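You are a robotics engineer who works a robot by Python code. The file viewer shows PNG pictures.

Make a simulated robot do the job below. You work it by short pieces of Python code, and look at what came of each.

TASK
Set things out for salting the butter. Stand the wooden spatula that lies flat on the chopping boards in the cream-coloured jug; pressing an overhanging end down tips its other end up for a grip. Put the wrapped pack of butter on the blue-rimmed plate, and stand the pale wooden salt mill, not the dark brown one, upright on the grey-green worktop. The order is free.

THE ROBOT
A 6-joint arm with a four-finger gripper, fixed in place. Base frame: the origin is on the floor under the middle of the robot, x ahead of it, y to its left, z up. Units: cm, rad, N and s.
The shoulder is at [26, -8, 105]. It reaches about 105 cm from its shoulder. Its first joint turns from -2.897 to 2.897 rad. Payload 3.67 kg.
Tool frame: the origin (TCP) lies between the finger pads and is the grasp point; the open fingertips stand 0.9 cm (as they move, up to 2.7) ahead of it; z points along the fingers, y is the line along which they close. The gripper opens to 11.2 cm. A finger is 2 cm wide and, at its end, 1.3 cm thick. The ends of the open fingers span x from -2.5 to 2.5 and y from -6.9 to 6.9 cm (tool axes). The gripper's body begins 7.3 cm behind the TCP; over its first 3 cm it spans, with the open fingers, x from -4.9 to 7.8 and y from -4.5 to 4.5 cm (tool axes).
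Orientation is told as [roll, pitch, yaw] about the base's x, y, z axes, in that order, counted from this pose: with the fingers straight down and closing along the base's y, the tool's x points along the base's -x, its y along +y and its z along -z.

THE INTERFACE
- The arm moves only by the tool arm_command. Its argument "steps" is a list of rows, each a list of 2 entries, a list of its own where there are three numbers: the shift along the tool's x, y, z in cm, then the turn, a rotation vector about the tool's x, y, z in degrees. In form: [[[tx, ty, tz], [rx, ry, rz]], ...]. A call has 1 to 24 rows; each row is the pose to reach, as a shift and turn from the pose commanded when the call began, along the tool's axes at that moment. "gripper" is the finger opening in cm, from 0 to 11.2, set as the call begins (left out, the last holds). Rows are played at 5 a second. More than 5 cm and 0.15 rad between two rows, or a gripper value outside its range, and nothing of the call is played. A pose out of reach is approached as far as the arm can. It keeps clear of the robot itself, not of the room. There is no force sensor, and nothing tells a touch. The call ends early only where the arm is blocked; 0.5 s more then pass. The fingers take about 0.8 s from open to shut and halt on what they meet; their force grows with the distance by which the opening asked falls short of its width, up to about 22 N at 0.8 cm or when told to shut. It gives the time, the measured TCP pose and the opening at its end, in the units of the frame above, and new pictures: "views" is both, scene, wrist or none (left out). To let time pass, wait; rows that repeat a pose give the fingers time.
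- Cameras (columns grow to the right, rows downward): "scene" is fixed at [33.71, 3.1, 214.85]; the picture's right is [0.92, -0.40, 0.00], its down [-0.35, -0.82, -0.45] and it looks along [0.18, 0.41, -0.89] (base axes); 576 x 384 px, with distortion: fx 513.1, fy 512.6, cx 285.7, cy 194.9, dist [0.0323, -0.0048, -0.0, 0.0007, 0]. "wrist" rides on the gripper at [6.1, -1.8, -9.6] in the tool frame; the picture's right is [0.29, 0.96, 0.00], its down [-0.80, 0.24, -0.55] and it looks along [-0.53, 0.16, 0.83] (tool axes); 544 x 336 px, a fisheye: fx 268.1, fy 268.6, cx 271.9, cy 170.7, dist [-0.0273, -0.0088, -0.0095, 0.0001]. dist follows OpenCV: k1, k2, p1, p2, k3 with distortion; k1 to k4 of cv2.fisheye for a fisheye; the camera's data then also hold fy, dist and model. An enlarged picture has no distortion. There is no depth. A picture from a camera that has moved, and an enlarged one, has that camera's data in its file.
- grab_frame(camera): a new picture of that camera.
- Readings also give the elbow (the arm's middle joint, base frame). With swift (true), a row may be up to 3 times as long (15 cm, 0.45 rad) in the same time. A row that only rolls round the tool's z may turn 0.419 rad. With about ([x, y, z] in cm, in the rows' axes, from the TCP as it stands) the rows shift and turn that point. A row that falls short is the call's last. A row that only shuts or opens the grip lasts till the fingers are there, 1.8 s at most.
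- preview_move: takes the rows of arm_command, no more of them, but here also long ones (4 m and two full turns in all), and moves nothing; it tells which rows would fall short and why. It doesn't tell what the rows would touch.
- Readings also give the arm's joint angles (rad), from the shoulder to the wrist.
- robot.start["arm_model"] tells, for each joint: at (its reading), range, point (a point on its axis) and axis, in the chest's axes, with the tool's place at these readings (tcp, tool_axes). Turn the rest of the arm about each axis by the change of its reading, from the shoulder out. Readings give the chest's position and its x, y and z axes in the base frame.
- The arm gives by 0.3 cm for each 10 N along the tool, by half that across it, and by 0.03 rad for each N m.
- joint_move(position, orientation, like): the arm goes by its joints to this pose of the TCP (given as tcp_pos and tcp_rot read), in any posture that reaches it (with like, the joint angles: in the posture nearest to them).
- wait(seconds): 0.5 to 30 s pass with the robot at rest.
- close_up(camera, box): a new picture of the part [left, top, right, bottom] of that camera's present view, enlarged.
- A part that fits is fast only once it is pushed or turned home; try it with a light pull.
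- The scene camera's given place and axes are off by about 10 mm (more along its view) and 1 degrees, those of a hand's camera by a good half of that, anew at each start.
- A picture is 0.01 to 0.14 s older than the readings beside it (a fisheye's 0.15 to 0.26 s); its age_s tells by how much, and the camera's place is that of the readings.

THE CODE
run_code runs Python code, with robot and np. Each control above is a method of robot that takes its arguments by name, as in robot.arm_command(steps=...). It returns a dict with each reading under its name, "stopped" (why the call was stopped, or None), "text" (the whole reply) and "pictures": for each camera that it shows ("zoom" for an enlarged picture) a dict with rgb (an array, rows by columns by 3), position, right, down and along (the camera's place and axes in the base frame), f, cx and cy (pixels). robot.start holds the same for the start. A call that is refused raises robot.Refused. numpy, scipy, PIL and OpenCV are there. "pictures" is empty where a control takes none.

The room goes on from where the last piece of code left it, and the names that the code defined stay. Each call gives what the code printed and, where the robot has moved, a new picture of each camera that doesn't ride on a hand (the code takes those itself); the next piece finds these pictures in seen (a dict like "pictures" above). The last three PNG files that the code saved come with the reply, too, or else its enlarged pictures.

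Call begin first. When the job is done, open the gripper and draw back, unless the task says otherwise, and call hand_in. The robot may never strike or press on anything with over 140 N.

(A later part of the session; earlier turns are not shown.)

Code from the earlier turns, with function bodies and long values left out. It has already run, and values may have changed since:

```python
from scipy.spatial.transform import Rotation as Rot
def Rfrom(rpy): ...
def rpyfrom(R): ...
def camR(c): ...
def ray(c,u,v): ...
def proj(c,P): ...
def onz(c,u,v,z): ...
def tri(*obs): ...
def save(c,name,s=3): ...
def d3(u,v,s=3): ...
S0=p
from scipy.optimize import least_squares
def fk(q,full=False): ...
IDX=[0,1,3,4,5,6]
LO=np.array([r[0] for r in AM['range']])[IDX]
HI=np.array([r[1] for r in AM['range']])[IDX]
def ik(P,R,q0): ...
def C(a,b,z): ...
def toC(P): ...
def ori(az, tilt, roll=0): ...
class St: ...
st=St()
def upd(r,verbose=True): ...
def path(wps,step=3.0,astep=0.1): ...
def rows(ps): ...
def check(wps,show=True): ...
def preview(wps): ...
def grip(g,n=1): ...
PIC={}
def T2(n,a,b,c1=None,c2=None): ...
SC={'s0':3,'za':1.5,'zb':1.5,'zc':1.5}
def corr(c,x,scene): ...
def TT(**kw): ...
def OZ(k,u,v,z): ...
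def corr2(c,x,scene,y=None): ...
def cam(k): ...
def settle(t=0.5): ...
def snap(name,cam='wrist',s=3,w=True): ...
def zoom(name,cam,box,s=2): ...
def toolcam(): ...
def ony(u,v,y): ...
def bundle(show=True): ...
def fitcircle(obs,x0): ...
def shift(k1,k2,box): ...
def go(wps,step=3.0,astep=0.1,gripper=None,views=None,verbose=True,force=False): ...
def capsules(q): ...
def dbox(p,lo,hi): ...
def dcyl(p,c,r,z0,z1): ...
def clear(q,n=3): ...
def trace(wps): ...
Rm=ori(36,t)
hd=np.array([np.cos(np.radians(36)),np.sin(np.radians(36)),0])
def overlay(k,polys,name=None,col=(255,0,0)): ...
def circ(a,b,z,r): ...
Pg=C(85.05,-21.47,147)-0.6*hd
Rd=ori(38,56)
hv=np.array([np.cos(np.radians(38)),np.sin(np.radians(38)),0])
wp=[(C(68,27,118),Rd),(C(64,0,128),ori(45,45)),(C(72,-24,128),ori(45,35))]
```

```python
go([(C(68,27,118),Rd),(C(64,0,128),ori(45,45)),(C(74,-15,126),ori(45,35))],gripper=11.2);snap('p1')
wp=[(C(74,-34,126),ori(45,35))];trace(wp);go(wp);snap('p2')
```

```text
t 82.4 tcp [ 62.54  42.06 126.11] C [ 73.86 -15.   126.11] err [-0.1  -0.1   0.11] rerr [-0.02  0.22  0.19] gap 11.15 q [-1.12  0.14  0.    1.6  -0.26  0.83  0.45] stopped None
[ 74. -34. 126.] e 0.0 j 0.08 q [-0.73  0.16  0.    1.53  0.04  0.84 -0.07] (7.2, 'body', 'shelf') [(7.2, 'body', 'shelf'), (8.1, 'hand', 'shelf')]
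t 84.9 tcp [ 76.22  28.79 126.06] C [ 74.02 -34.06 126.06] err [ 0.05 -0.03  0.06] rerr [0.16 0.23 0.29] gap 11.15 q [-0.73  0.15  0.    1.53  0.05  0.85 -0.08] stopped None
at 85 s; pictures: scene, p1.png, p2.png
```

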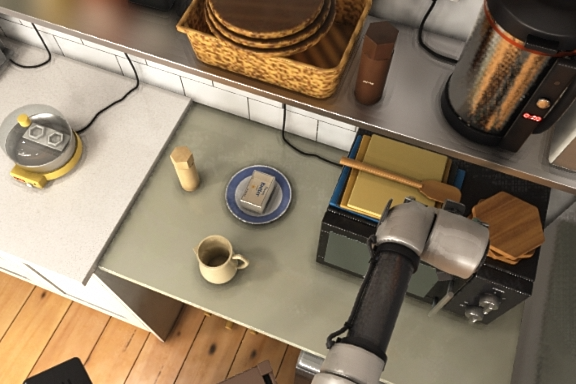

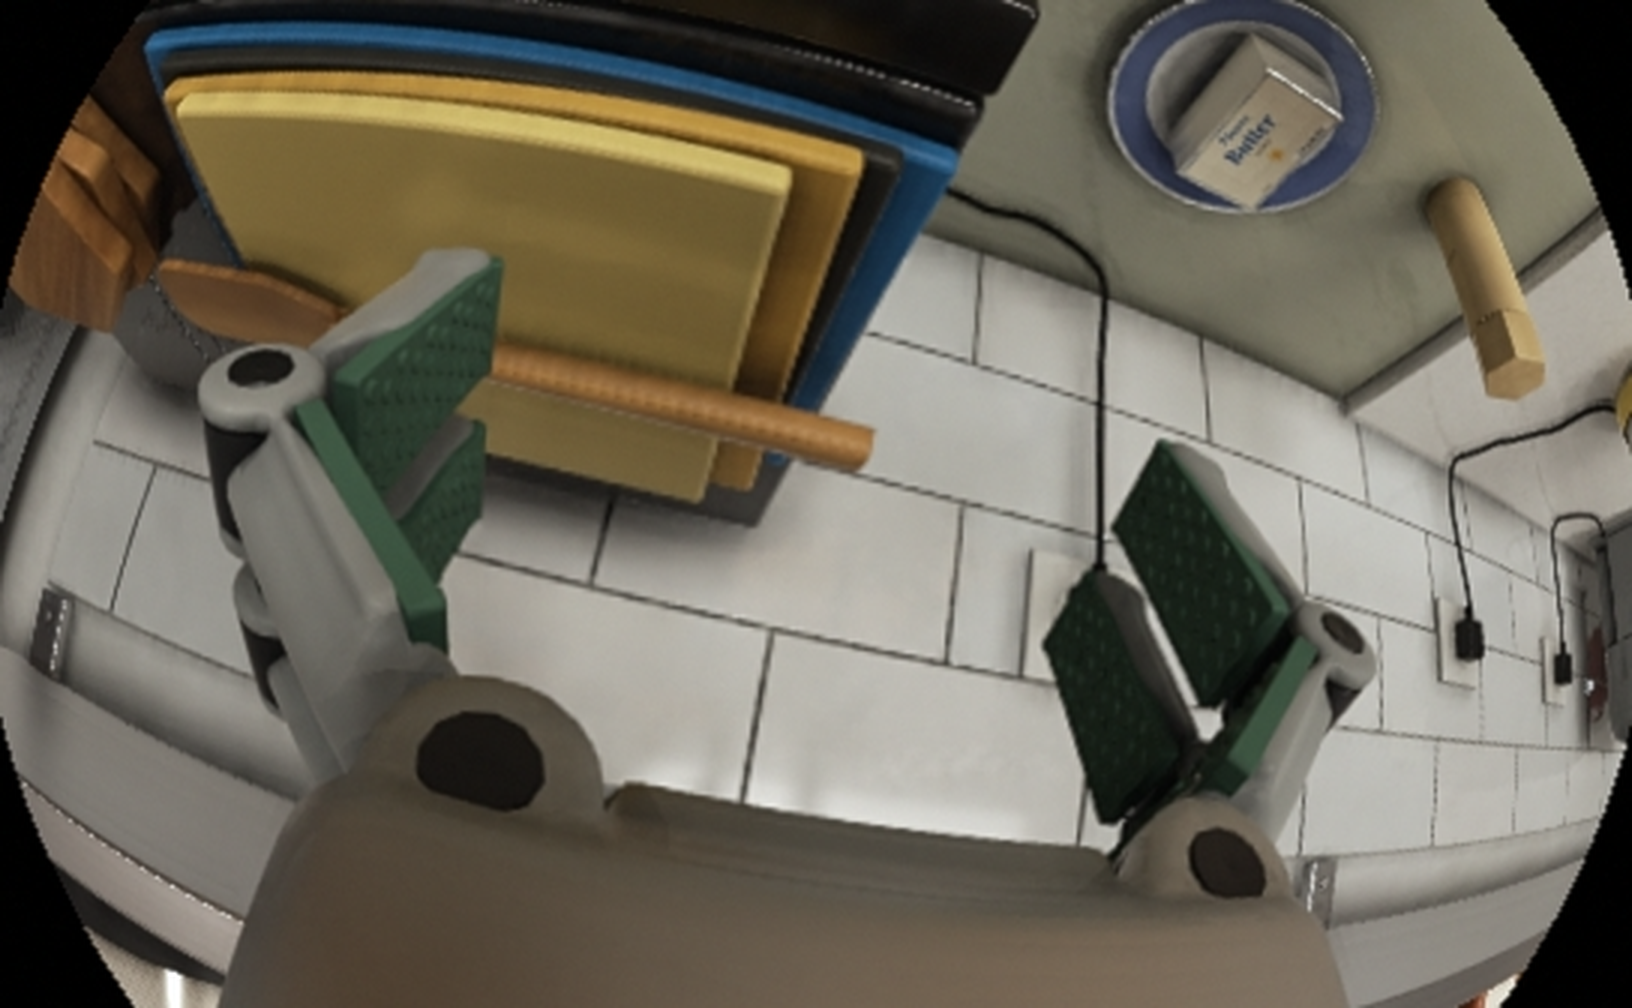

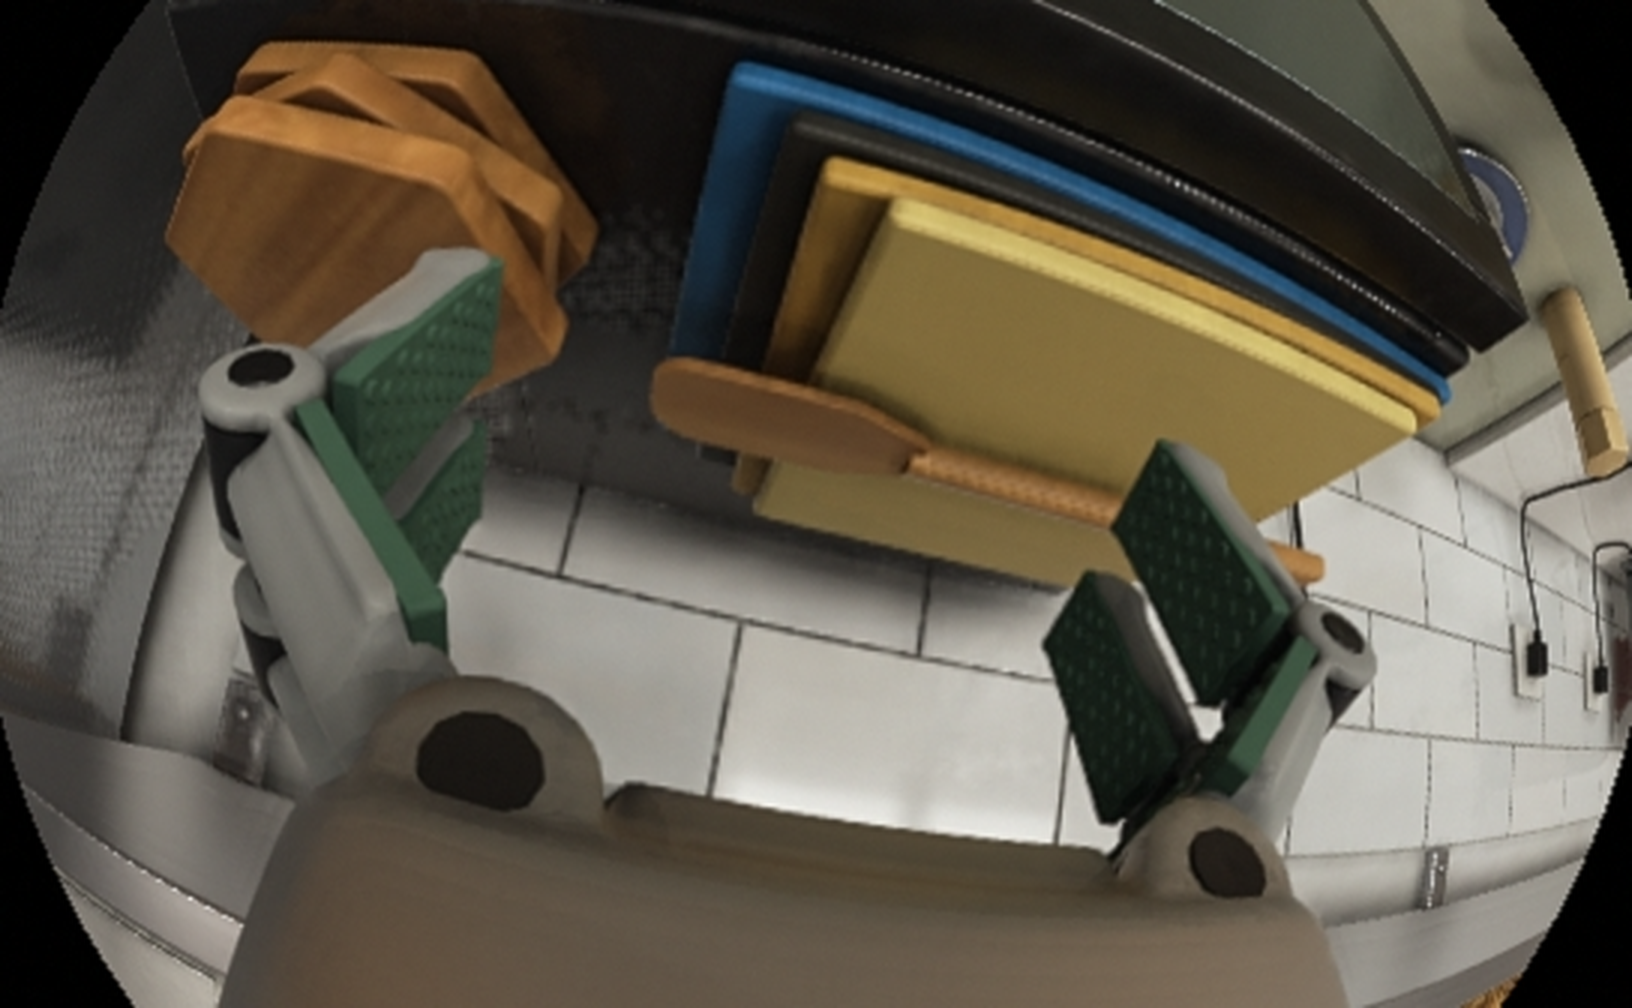

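```python
for n,o in dict(topFR=dict(za=(518,459),p1=(178,110),p2=(889,222)),topFL=dict(za=(215,360),p1=(785,192),p2=(1413,431)),topBL=dict(za=(309,93),p1=(699,502)),topBR=dict(za=(595,175),p2=(756,513)),
 b2FR=dict(za=(544,472),p2=(822,182)),blueFR=dict(za=(582,512),p1=(146,50),p2=(731,82)),neck=dict(za=(497,286),p2=(912,459)),tip=dict(za=(639,335),p2=(652,393),p1=(160,280)),hend=dict(za=(189,192),p1=(872,447),p2=(1324,568)),
 hexL=dict(za=(690,378),p2=(553,360)),hexF=dict(za=(712,490),p2=(460,192))).items():
    print(n,TT(**o))
for uv in [(193,177),(184,205),(501,281),(495,299),(540,270),(625,294),(647,320),(640,355),(620,369),(530,343),(490,308),(500,273)]: print(uv,OZ('za',*uv,119.6))
wp=[(C(69,-30,119),ori(45,60))];trace(wp)
```

```text
topFR (array([ 74.83, -33.31, 118.89]), array([0.17, 0.19, 0.1 ]))
topFL (array([ 74.71, -16.48, 118.87]), array([0.11, 0.12, 0.03]))
topBL (array([ 93.21, -16.38, 119.  ]), array([0.18, 0.18]))
topBR (array([ 93.83, -33.11, 118.83]), array([0.06, 0.06]))
b2FR (array([ 75.28, -34.86, 117.87]), array([0.08, 0.08]))
blueFR (array([ 74.45, -37.52, 116.23]), array([0.08, 0.07, 0.03]))
neck (array([ 84.36, -29.51, 119.48]), array([0.02, 0.02]))
tip (array([ 83.37, -37.77, 119.85]), array([0.64, 0.1 , 0.66]))
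hend (array([ 83.65, -11.8 , 119.65]), array([0.23, 0.13, 0.23]))
hexL (array([ 82.1 , -40.57, 120.29]), array([0.13, 0.13]))
hexF (array([ 76.56, -43.05, 119.45]), array([0.05, 0.05]))
(193, 177) [ 84.97 -11.72 119.6 ]
(184, 205) [ 83.04 -11.82 119.6 ]
(501, 281) [ 84.68 -29.65 119.6 ]
(495, 299) [ 83.47 -29.62 119.6 ]
(540, 270) [ 86.13 -31.49 119.6 ]
(625, 294) [ 86.33 -36.21 119.6 ]
(647, 320) [ 85.17 -37.68 119.6 ]
(640, 355) [ 82.93 -37.78 119.6 ]
(620, 369) [ 81.71 -36.95 119.6 ]
(530, 343) [ 81.51 -32.05 119.6 ]
(490, 308) [ 82.82 -29.5  119.6 ]
(500, 273) [ 85.15 -29.47 119.6 ]
[ 69. -30. 119.] e 0.46 j 0.36 q [-0.8  -0.04  0.    2.13  0.27 -0.   -0.26] (9.1, 'hand', 'mw') [(9.1, 'hand', 'mw'), (9.4, 'body', 'mw')]
at 85 s; pictures: none, as the robot has not moved
```

```python
def allik(P,R,n=60):
    sols=[];rng=np.random.default_rng(0)
    for i in range(n):
        q0=np.zeros(7);q0[IDX]=rng.uniform(LO,HI)
        q,e=ik(P,R,q0)
        if e<0.02 and not any(np.abs(q-s).max()<0.02 for s in sols): sols.append(q)
    return sols
for roll in (0,180):
  for t in (80,70):
    R=ori(-44.6,t,roll)
    for q in allik(C(84,-21,122.5),R):
        cp=capsules(q);print(roll,t,q,'fe',toC(cp['fore'][1]),'wr',toC(cp['hand'][0]),clear(q,2))
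```

```text
0 80 [-1.13  1.05  0.    0.35  1.69 -1.93 -1.69] fe [ 83.15   1.1  133.35] wr [ 84.     2.29 126.6 ] [(-3.0, 'wl', 'shelf'), (-1.0, 'fore', 'shelf')]
0 80 [-1.17  0.96  0.    0.86 -1.29  1.88  1.91] fe [ 81.73   3.43 120.18] wr [ 84.     2.29 126.6 ] [(-0.6, 'body', 'boards'), (-0.0, 'cam', 'boards')]
0 70 [-1.11  1.08  0.    0.18  1.83 -1.96 -1.77] fe [ 82.6   -1.09 136.94] wr [ 84.     1.22 130.59] [(-5.0, 'wl', 'shelf'), (-4.0, 'fore', 'shelf')]
0 70 [-1.17  0.96  0.    0.76 -1.15  1.87  1.85] fe [ 82.1    3.5  124.35] wr [ 84.     1.23 130.58] [(-0.2, 'wl', 'shelf'), (0.7, 'cam', 'boards')]
180 80 [-1.13  1.05  0.    0.35  1.69 -1.93  1.45] fe [ 83.15   1.1  133.36] wr [ 84.     2.29 126.61] [(-3.0, 'wl', 'shelf'), (-1.1, 'fore', 'shelf')]
180 80 [-1.17  0.96  0.    0.86 -1.29  1.88 -1.24] fe [ 81.73   3.42 120.19] wr [ 84.     2.29 126.61] [(0.2, 'body', 'boards'), (1.1, 'hand', 'boards')]
180 70 [-1.11  1.08  0.    0.18  1.83 -1.96  1.37] fe [ 82.6   -1.09 136.95] wr [ 84.     1.22 130.6 ] [(-5.0, 'wl', 'shelf'), (-4.0, 'fore', 'shelf')]
180 70 [-1.17  0.96  0.    0.76 -1.15  1.87 -1.29] fe [ 82.1    3.49 124.36] wr [ 84.     1.22 130.59] [(-0.2, 'wl', 'shelf'), (0.7, 'hand', 'shelf')]
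at 85 s; pictures: none, as the robot has not moved
```

```python
wp=[(C(64,-15,130),ori(45,35)),(C(66,-12,130),ori(0,55,-30)),(C(68,-14,131),ori(-40,76,-67))]
trace(wp)
P,R=wp[-1];v=P-S0['position'];print(R.T@v/np.linalg.norm(v))
R=ori(-40,76,-113);print(R.T@v/np.linalg.norm(v))
```

```text
[ 64. -15. 130.] e 0.0 j 0.08 q [-1.2  -0.08  0.    1.77 -0.3   0.91  0.53] (8.4, 'body', 'shelf') [(17.1, 'body', 'shelf'), (18.0, 'hand', 'shelf')]
[ 66. -12. 130.] e 0.0 j 0.15 q [-1.44  0.11  0.    1.8  -1.01  1.28  1.26] (15.4, 'body', 'shelf') [(15.4, 'body', 'shelf'), (16.0, 'hand', 'shelf')]
[ 68. -14. 131.] e 0.0 j 0.1 q [-1.39  0.51  0.    1.42 -1.13  1.94  0.9 ] (8.3, 'body', 'shelf') [(8.3, 'body', 'shelf'), (8.8, 'hand', 'shelf')]
[-0.07  0.98  0.17]
[-0.76  0.63  0.17]
at 85 s; pictures: none, as the robot has not moved
```

```python
go(wp,gripper=4.0);settle()
def zoomat(name,P,half=45):
    uv=proj(cam('s0'),P)[0];return zoom(name,'scene',[int(uv[0]-half*1.5),int(uv[1]-half),int(uv[0]+half*1.5),int(uv[1]+half)],2.5)
def toolpts(L): return [st.mP+st.mR@np.array(p,float) for p in L]
zoomat('h1',st.mP-st.mR[:,2]*9,60)
overlay('h1',[toolpts([(-4.9,0,-7.3),(7.8,0,-7.3),(7.8,0,-10.3),(-4.9,0,-10.3),(-4.9,0,-7.3)]),toolpts([(0,0,2.7),(0,0,-24)]),toolpts([(-2.5,0,2.6),(2.5,0,2.6)])])
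go([(C(68,-14,131),ori(-40,76,23))]);settle()
zoomat('h2',st.mP-st.mR[:,2]*9,60)
overlay('h2',[toolpts([(-4.9,-4.5,-7.3),(-4.9,4.5,-7.3),(-4.9,4.5,-10.3),(-4.9,-4.5,-10.3),(-4.9,-4.5,-7.3)]),toolpts([(-4.9,0,2.7),(-4.9,0,-24)])])
```

```text
t 90.4 tcp [ 57.5   38.5  131.01] C [ 67.79 -13.91 131.01] err [-0.21 -0.09  0.01] rerr [-0.18 -0.02 -0.08] gap 4.0 q [-1.4   0.5   0.    1.43 -1.13  1.95  0.9 ] stopped None
t 94.5 tcp [ 57.51  38.52 131.04] C [ 67.81 -13.9  131.04] err [-0.2  -0.07  0.04] rerr [-0.23  0.24  0.11] gap 4.0 q [-1.4   0.5   0.    1.43 -1.13  1.95  2.47] stopped None
at 95 s; pictures: scene, h1.png, h2.png
```

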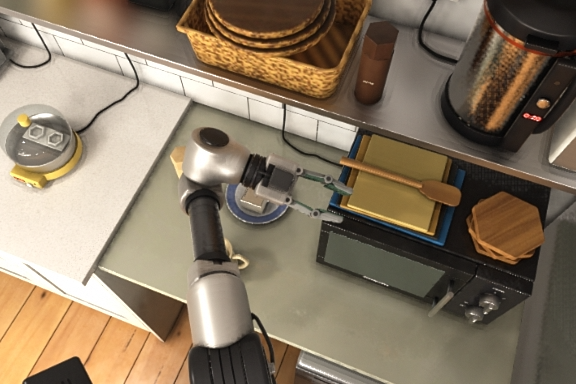

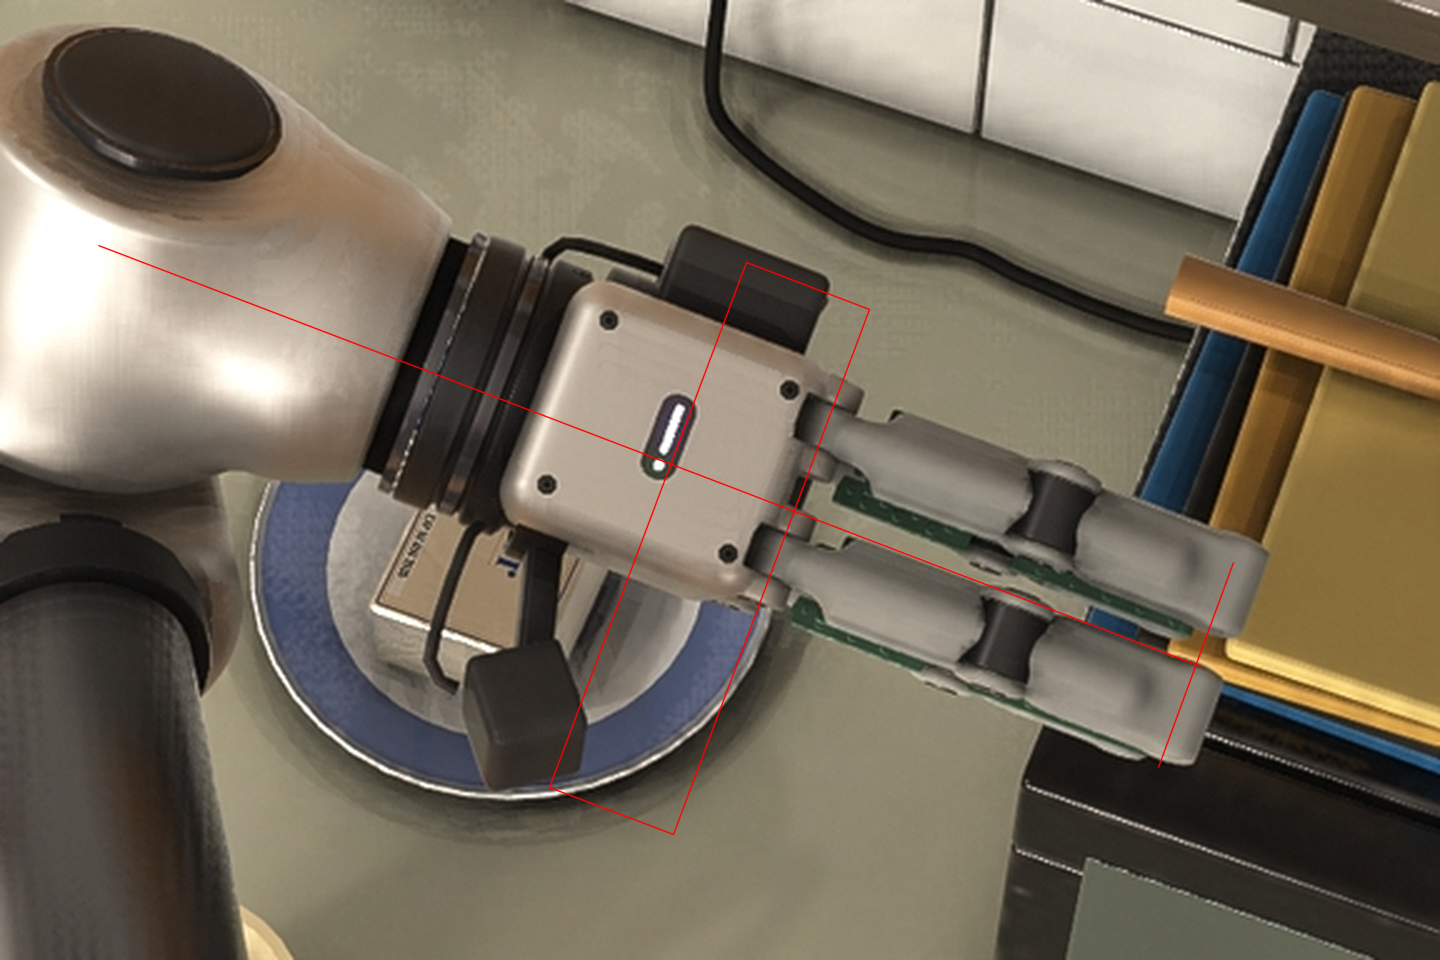

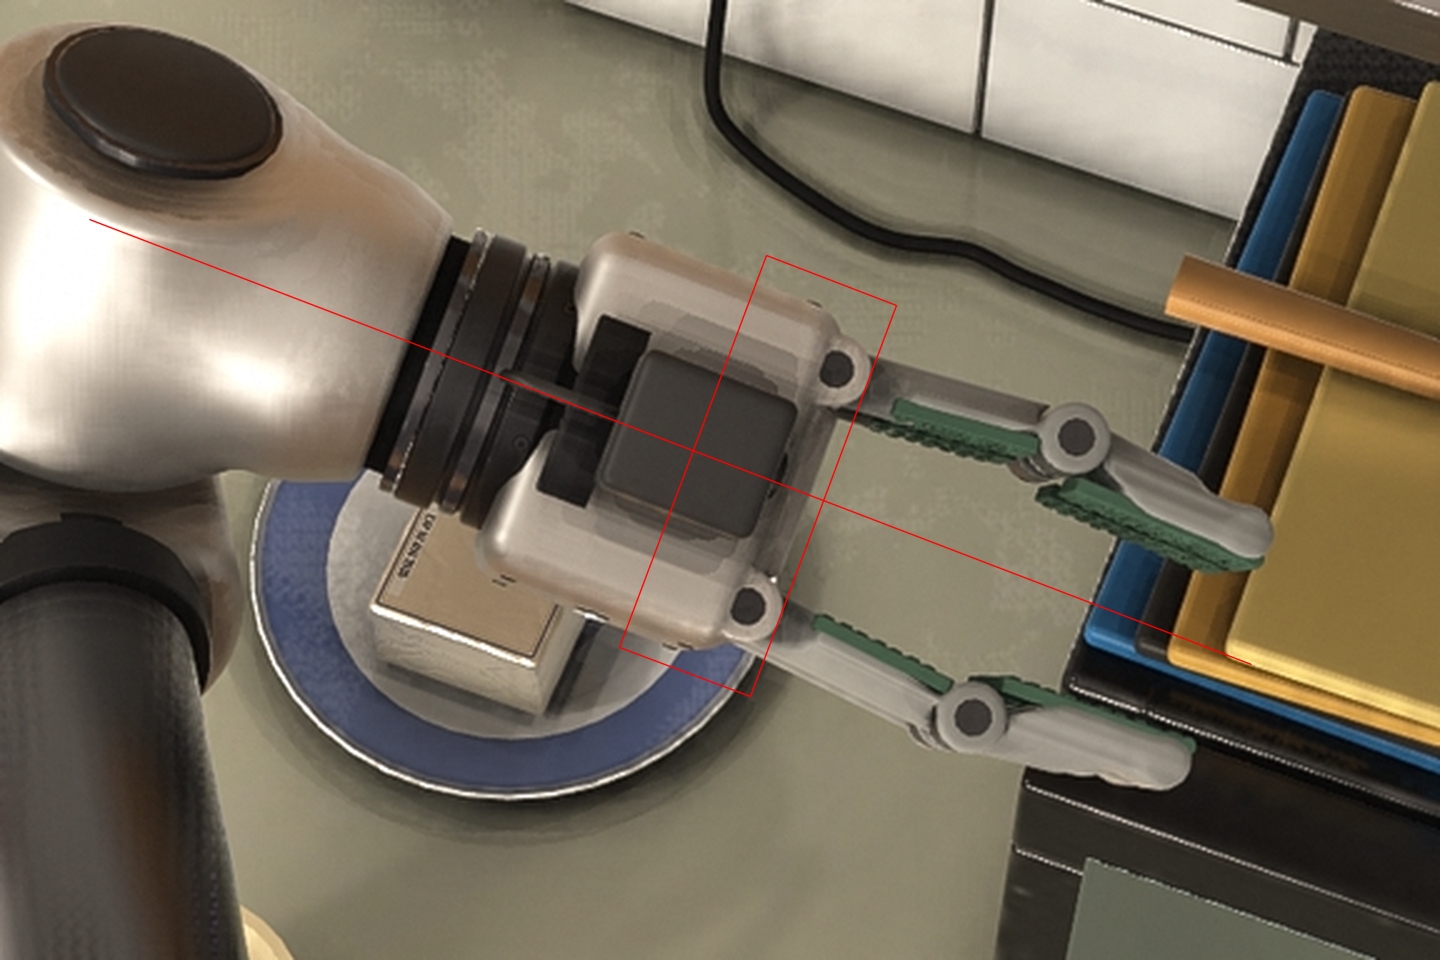

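```python
print('bracket',TT(p1=(1320,890),p2=(1436,878)))
wp=[(C(68,-14,131),ori(-40,76,-67)),(C(68,-12,128),ori(-42,80,-180)),(C(74,-8,124),ori(-44.6,82,-180)),(C(84,-8,123.5),ori(-44.6,82,-180))]
trace(wp)
go(wp[:3],astep=0.13);snap('q0')
```

```text
bracket (array([105.73,  33.91, 134.03]), array([0.24, 0.24]))
[ 68. -14. 131.] e 0.0 j 0.1 q [-1.39  0.51  0.    1.42 -1.13  1.94  0.9 ] (8.3, 'body', 'shelf') [(8.3, 'body', 'shelf'), (8.8, 'hand', 'shelf')]
[ 68. -12. 128.] e 0.0 j 0.1 q [-1.41  0.57  0.    1.43 -1.14  2.   -0.99] (8.2, 'wl', 'shelf') [(8.3, 'cam', 'shelf'), (8.6, 'wl', 'shelf')]
[ 74.  -8. 124.] e 1.75 j 0.09 q [-1.4   0.79  0.    1.18 -1.18  2.01 -1.04] (4.1, 'cam', 'shelf') [(4.1, 'cam', 'shelf'), (6.0, 'wl', 'shelf')]
[ 84.   -8.  123.5] e 2.63 j 0.25 q [-1.32  1.17  0.    0.47 -1.39  2.01 -1.43] (1.8, 'cam', 'shelf') [(2.2, 'cam', 'shelf'), (4.1, 'wl', 'shelf')]
Traceback (most recent call last):
  File "code37", line 5, in <module>
    go(wp[:3],astep=0.13);snap('q0')
    ~~^^^^^^^^^^^^^^^^^^^
  File "code22", line 5, in go
    if (w>0.05 or j>0.45) and not force: raise Exception(f'ik {w} {j} {q}')
                                         ^^^^^^^^^^^^^^^^^^^^^^^^^^^^^^^^^^
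Exception: ik 1.753582774540937 0.09818086407087157 [-1.4   0.79  0.    1.18 -1.18  2.01 -1.04]
at 95 s; pictures: none, as the robot has not moved
```

```python
Rs=ori(-44.6,82,-180)
wp=[(C(68,-15,131),ori(-38,76,-67)),(C(68,-16,128),ori(-38,80,-180)),(C(73,-17,124.7),Rs),(C(84,-18,124.7),Rs),(C(84,-22,124.7),Rs),(C(84,-22,122.5),Rs)]
trace(wp)
go(wp[:3],astep=0.13);snap('q0')
```

```text
[ 68. -15. 131.] e 0.0 j 0.1 q [-1.38  0.47  0.    1.47 -1.15  1.9   0.91] (8.6, 'body', 'shelf') [(8.6, 'body', 'shelf'), (9.2, 'hand', 'shelf')]
[ 68. -16. 128.] e 0.0 j 0.1 q [-1.37  0.48  0.    1.58 -1.18  1.88 -0.98] (8.6, 'body', 'shelf') [(8.9, 'cam', 'shelf'), (9.5, 'body', 'boards')]
[ 73.  -17.  124.7] e 0.0 j 0.08 q [-1.3   0.67  0.    1.37 -1.2   1.94 -0.99] (3.9, 'cam', 'shelf') [(3.9, 'cam', 'shelf'), (4.4, 'body', 'boards')]
[ 84.  -18.  124.7] e 0.0 j 0.26 q [-1.2   1.04  0.    0.69 -1.36  1.95 -1.35] (0.6, 'cam', 'shelf') [(0.6, 'cam', 'shelf'), (2.3, 'wl', 'shelf')]
[ 84.  -22.  124.7] e 0.0 j 0.1 q [-1.16  0.95  0.    0.86 -1.34  1.88 -1.27] (0.6, 'cam', 'shelf') [(0.6, 'cam', 'shelf'), (1.6, 'body', 'boards')]
[ 84.  -22.  122.5] e 0.0 j 0.06 q [-1.16  0.95  0.    0.91 -1.32  1.87 -1.21] (-0.5, 'body', 'boards') [(-0.5, 'body', 'boards'), (0.4, 'hand', 'boards')]
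t 102.4 tcp [ 63.23  39.93 124.72] C [ 72.83 -16.98 124.72] err [-0.13 -0.11  0.02] rerr [-0.07  0.16  0.  ] gap 4.0 q [-1.3   0.66  0.    1.39 -1.19  1.94 -0.99] stopped None
at 103 s; pictures: scene, q0.png
```

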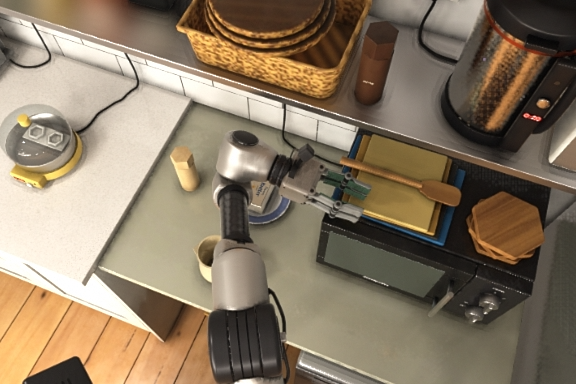

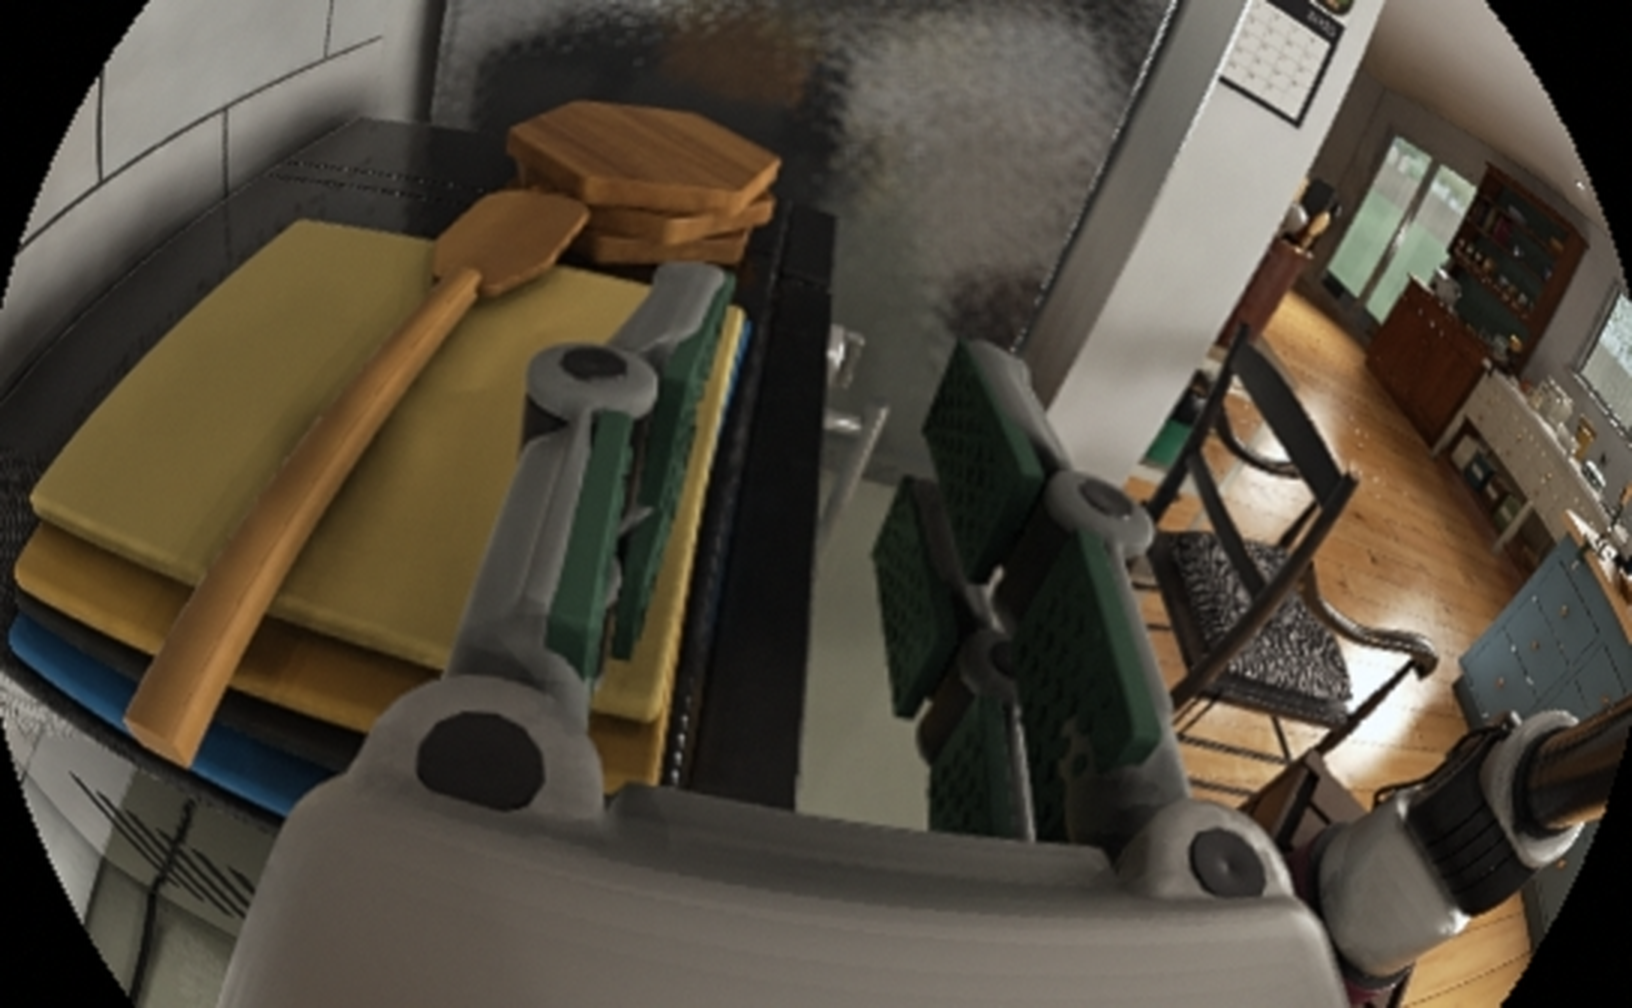

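```python
def edge_fit(obs):
    # edge parallel to b: find (a,z)
    A=[];B=[]
    for k,uv in obs:
        c=cam(k);d=toC(ray(c,*d3(*uv,SC.get(k,3))));o=toC(c['position']);n=np.array([-d[2],d[0]]);n/=np.linalg.norm(n);A.append(n);B.append(n@o[[0,2]])
    x=np.linalg.lstsq(np.array(A),np.array(B),rcond=None)[0];return x,np.array(A)@x-np.array(B)
print('shelf top',edge_fit([('m3',(700,102)),('m1',(850,165)),('w1',(850,800)),('zb',(300,517)),('m4',(800,58))]))
print('shelf bot',edge_fit([('m3',(700,49)),('m1',(850,137)),('w1',(850,758)),('zb',(300,551)),('m4',(900,11))]))
def tangents(b0,obs):
    out=[]
    for k,p1_,p2_ in obs:
        c=cam(k);o=toC(c['position']);d1=toC(ray(c,*d3(*p1_,SC.get(k,3))));d2=toC(ray(c,*d3(*p2_,SC.get(k,3))))
        n=np.cross(d1,d2);n/=np.linalg.norm(n)
        nn=n[[0,2]];dd=(n@o-n[1]*b0)/np.linalg.norm(nn);out.append((nn/np.linalg.norm(nn),dd))
    return out
def ell(b0,obs):
    L=tangents(b0,obs)
    def f(x): return [abs(n@x[:2]-d)-np.hypot(n[0]*x[2],n[1]*x[3]) for n,d in L]
    s=least_squares(f,[84,119.6,.9,.7]);print(b0,s.x,s.fun)
obs=[('za',(193,177),(300,211)),('za',(184,205),(290,238)),('p1',(874,429),(730,392)),('p1',(858,472),(715,434)),('q0',(124,718),(200,578)),('q0',(190,768),(272,603)),('h1',(1185,254),(1400,322)),('h1',(1166,310),(1400,383))]
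ell(-13,obs);ell(-16,obs)
obs=[('za',(400,246),(500,280)),('za',(390,269),(493,299)),('p1',(600,364),(500,343)),('p1',(600,406),(500,383)),('q0',(330,412),(440,285)),('q0',(372,440),(470,308)),('p2',(1110,493),(930,446)),('p2',(1110,527),(915,473))]
ell(-22,obs);ell(-27,obs)
print(TT(q0=(140,728),za=(193,178)),TT(q0=(190,766),za=(184,205)))
```

```text
shelf top (array([ 81.09, 138.7 ]), array([-0.23,  0.27,  0.05, -0.03, -0.06]))
shelf bot (array([ 81.11, 136.87]), array([-0.38,  0.01,  0.25,  0.33, -0.16]))
-13 [ 84.1  119.48   0.89   0.64] [-0.02  0.01 -0.    0.01 -0.05  0.13  0.06 -0.13]
-16 [ 84.16 119.42   0.89   0.61] [-0.02 -0.01 -0.    0.01 -0.05  0.16  0.06 -0.15]
-22 [ 83.89 119.6    0.78   0.52] [ 0.11 -0.09  0.03  0.03 -0.13  0.09 -0.03 -0.01]
-27 [ 83.87 119.63   0.69   0.49] [ 0.11 -0.17  0.04  0.06 -0.13  0.17 -0.04 -0.04]
(array([ 84.24, -11.87, 120.26]), array([0.22, 0.22])) (array([ 82.92, -11.84, 119.7 ]), array([0.05, 0.05]))
at 103 s; pictures: none, as the robot has not moved
```

```python
def intool(k,uv,axis,val):
    c=cam(k);P,R=PIC[k]['tcp'];o=R.T@(c['position']-P);d=R.T@ray(c,*d3(*uv,SC[k]));return o+d*(val-o[axis])/d[axis]
print([intool('h2',uv,0,-4.8) for uv in [(797,412),(752,535),(650,350),(600,480)]],[intool('h2',uv,0,-2.5) for uv in [(1272,535),(1193,745)]])
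print([intool('h1',uv,1,0) for uv in [(829,285),(690,226),(490,790)]],intool('h1',(1266,560),1,-2.5))
E=np.array([-4.9,0,-8.4])
def poseE(b,z,p=8,a=84.1):
    R=ori(-44.6,90-p,-180);return (C(a,b,z)-R@E,R)
print(toC(poseE(-13,121.1)[0]))
go([(C(76,-21,124.8),Rs),poseE(-13,121.2)],step=1.5);snap('q1')
zoomat('h3',C(84,-20,122),60)
```

```text
[array([-4.8 ,  1.58, -8.48]), array([-4.8 , -1.24, -8.46]), array([ -4.8 ,   1.69, -11.91]), array([ -4.8 ,  -1.3 , -11.93])] [array([-2.5 ,  3.08,  2.68]), array([-2.5 , -1.94,  2.64])]
[array([-5.09,  0.  , -8.35]), array([ -5.2 ,   0.  , -11.78]), array([  8.32,   0.  , -11.52])] [-2.55 -2.5   2.77]
[ 84.1  -22.   124.78]
t 105.4 tcp [ 74.65  44.34 124.81] C [ 83.99 -22.02 124.81] err [-0.07 -0.09 -0.07] rerr [-0.05  0.22  0.06] gap 4.0 q [-1.16  0.94  0.    0.87 -1.34  1.89 -1.27] stopped None
at 106 s; pictures: scene, q1.png, h3.png
```

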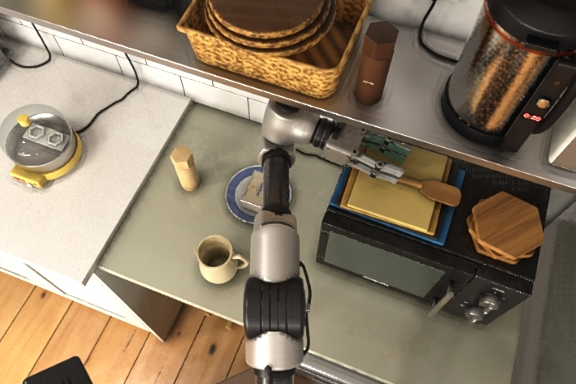

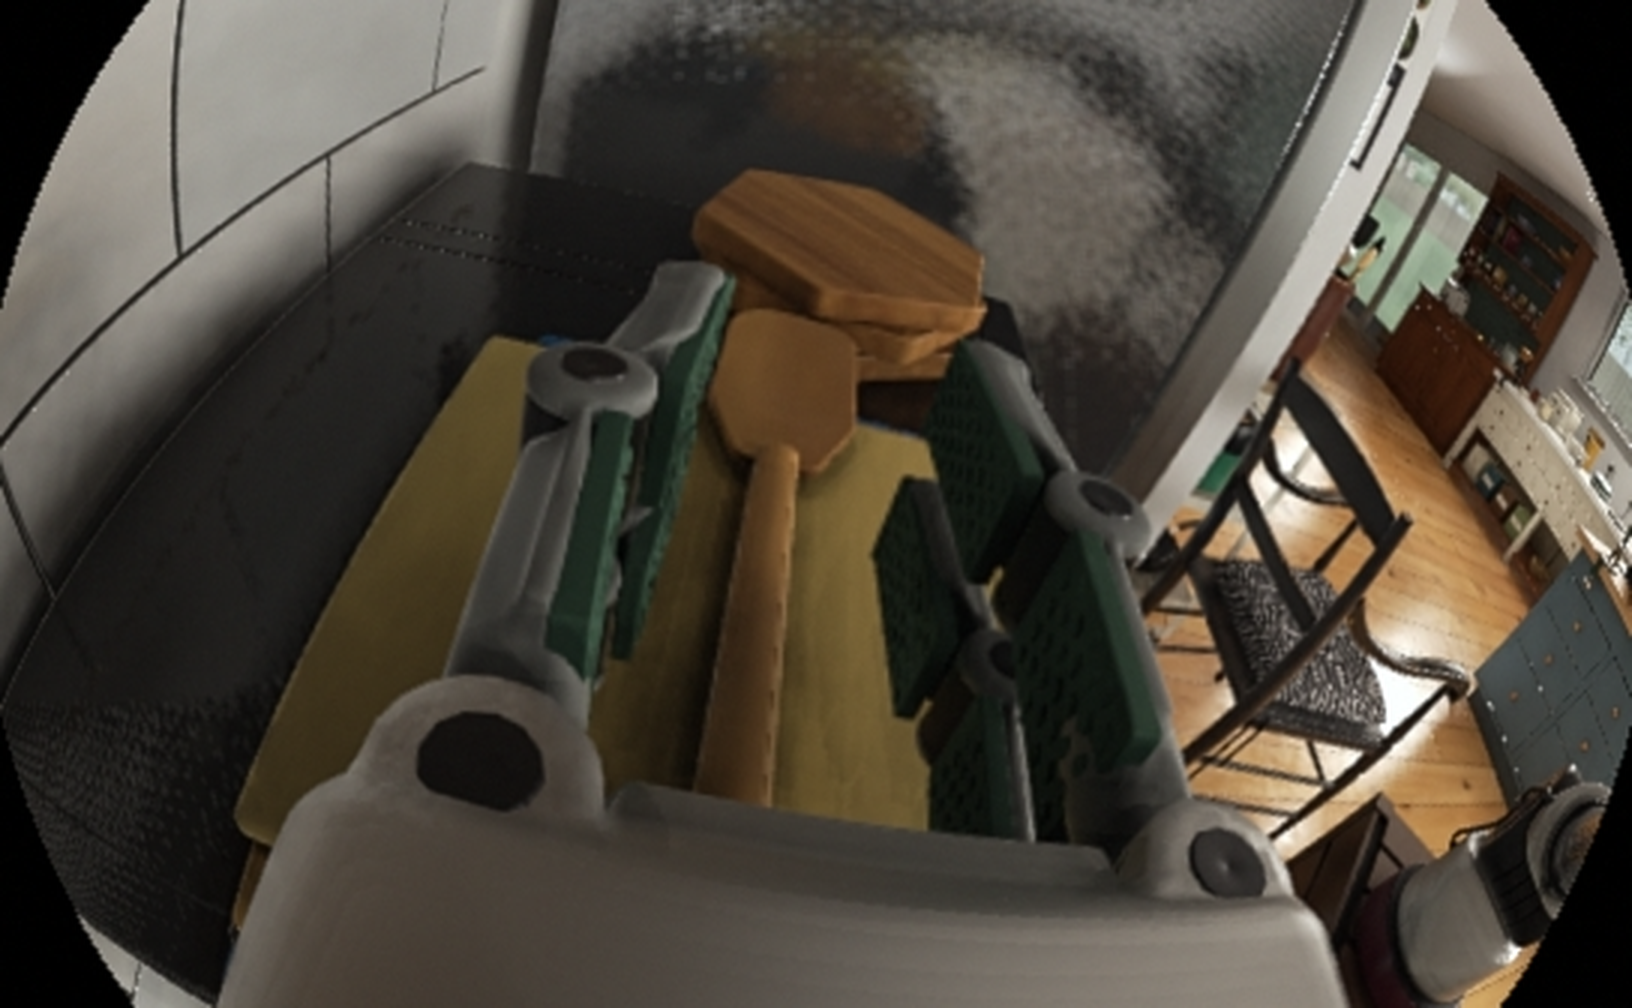

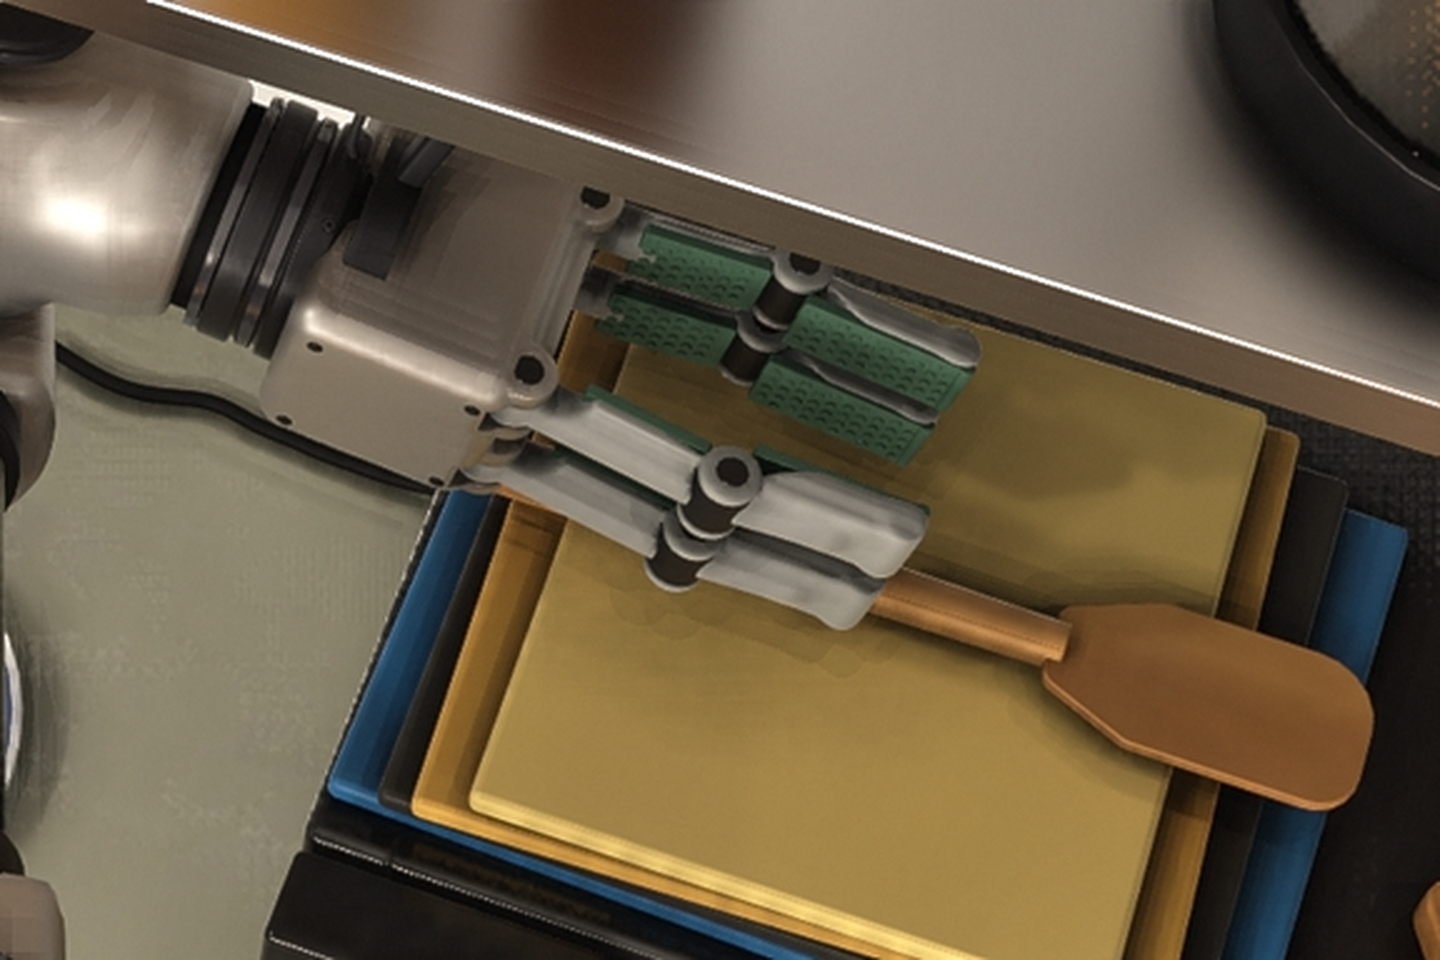

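```python
for uv in [(775,465),(755,620),(735,795)]:
    P=OZ('q1',*uv,119.6);print(P,st.mR.T@(C(*P)-st.mP))
go([poseE(-13,120.4)],step=0.5);snap('q2')
go([poseE(-13,119.9)],step=0.25);snap('q3')
zoomat('h4',C(84,-26,123),60)
```

```text
[ 83.82 -29.51 119.6 ] [-4.13  0.15  8.18]
[ 83.84 -24.   119.6 ] [-4.9   0.12  2.73]
[ 83.84 -19.61 119.6 ] [-5.51  0.11 -1.63]
t 106.7 tcp [ 74.6   44.27 124.17] C [ 83.9  -22.03 124.17] err [-0.12 -0.16  0.09] rerr [-0.1   0.11  0.12] gap 4.0 q [-1.16  0.94  0.    0.9  -1.33  1.88 -1.25] stopped None
t 108.1 tcp [ 74.62  44.51 123.64] C [ 84.09 -21.88 123.64] err [-0.1   0.08  0.06] rerr [ 0.02  0.23 -0.06] gap 4.0 q [-1.16  0.93  0.    0.91 -1.32  1.88 -1.24] stopped None
at 109 s; pictures: scene, q2.png, q3.png, h4.png
```

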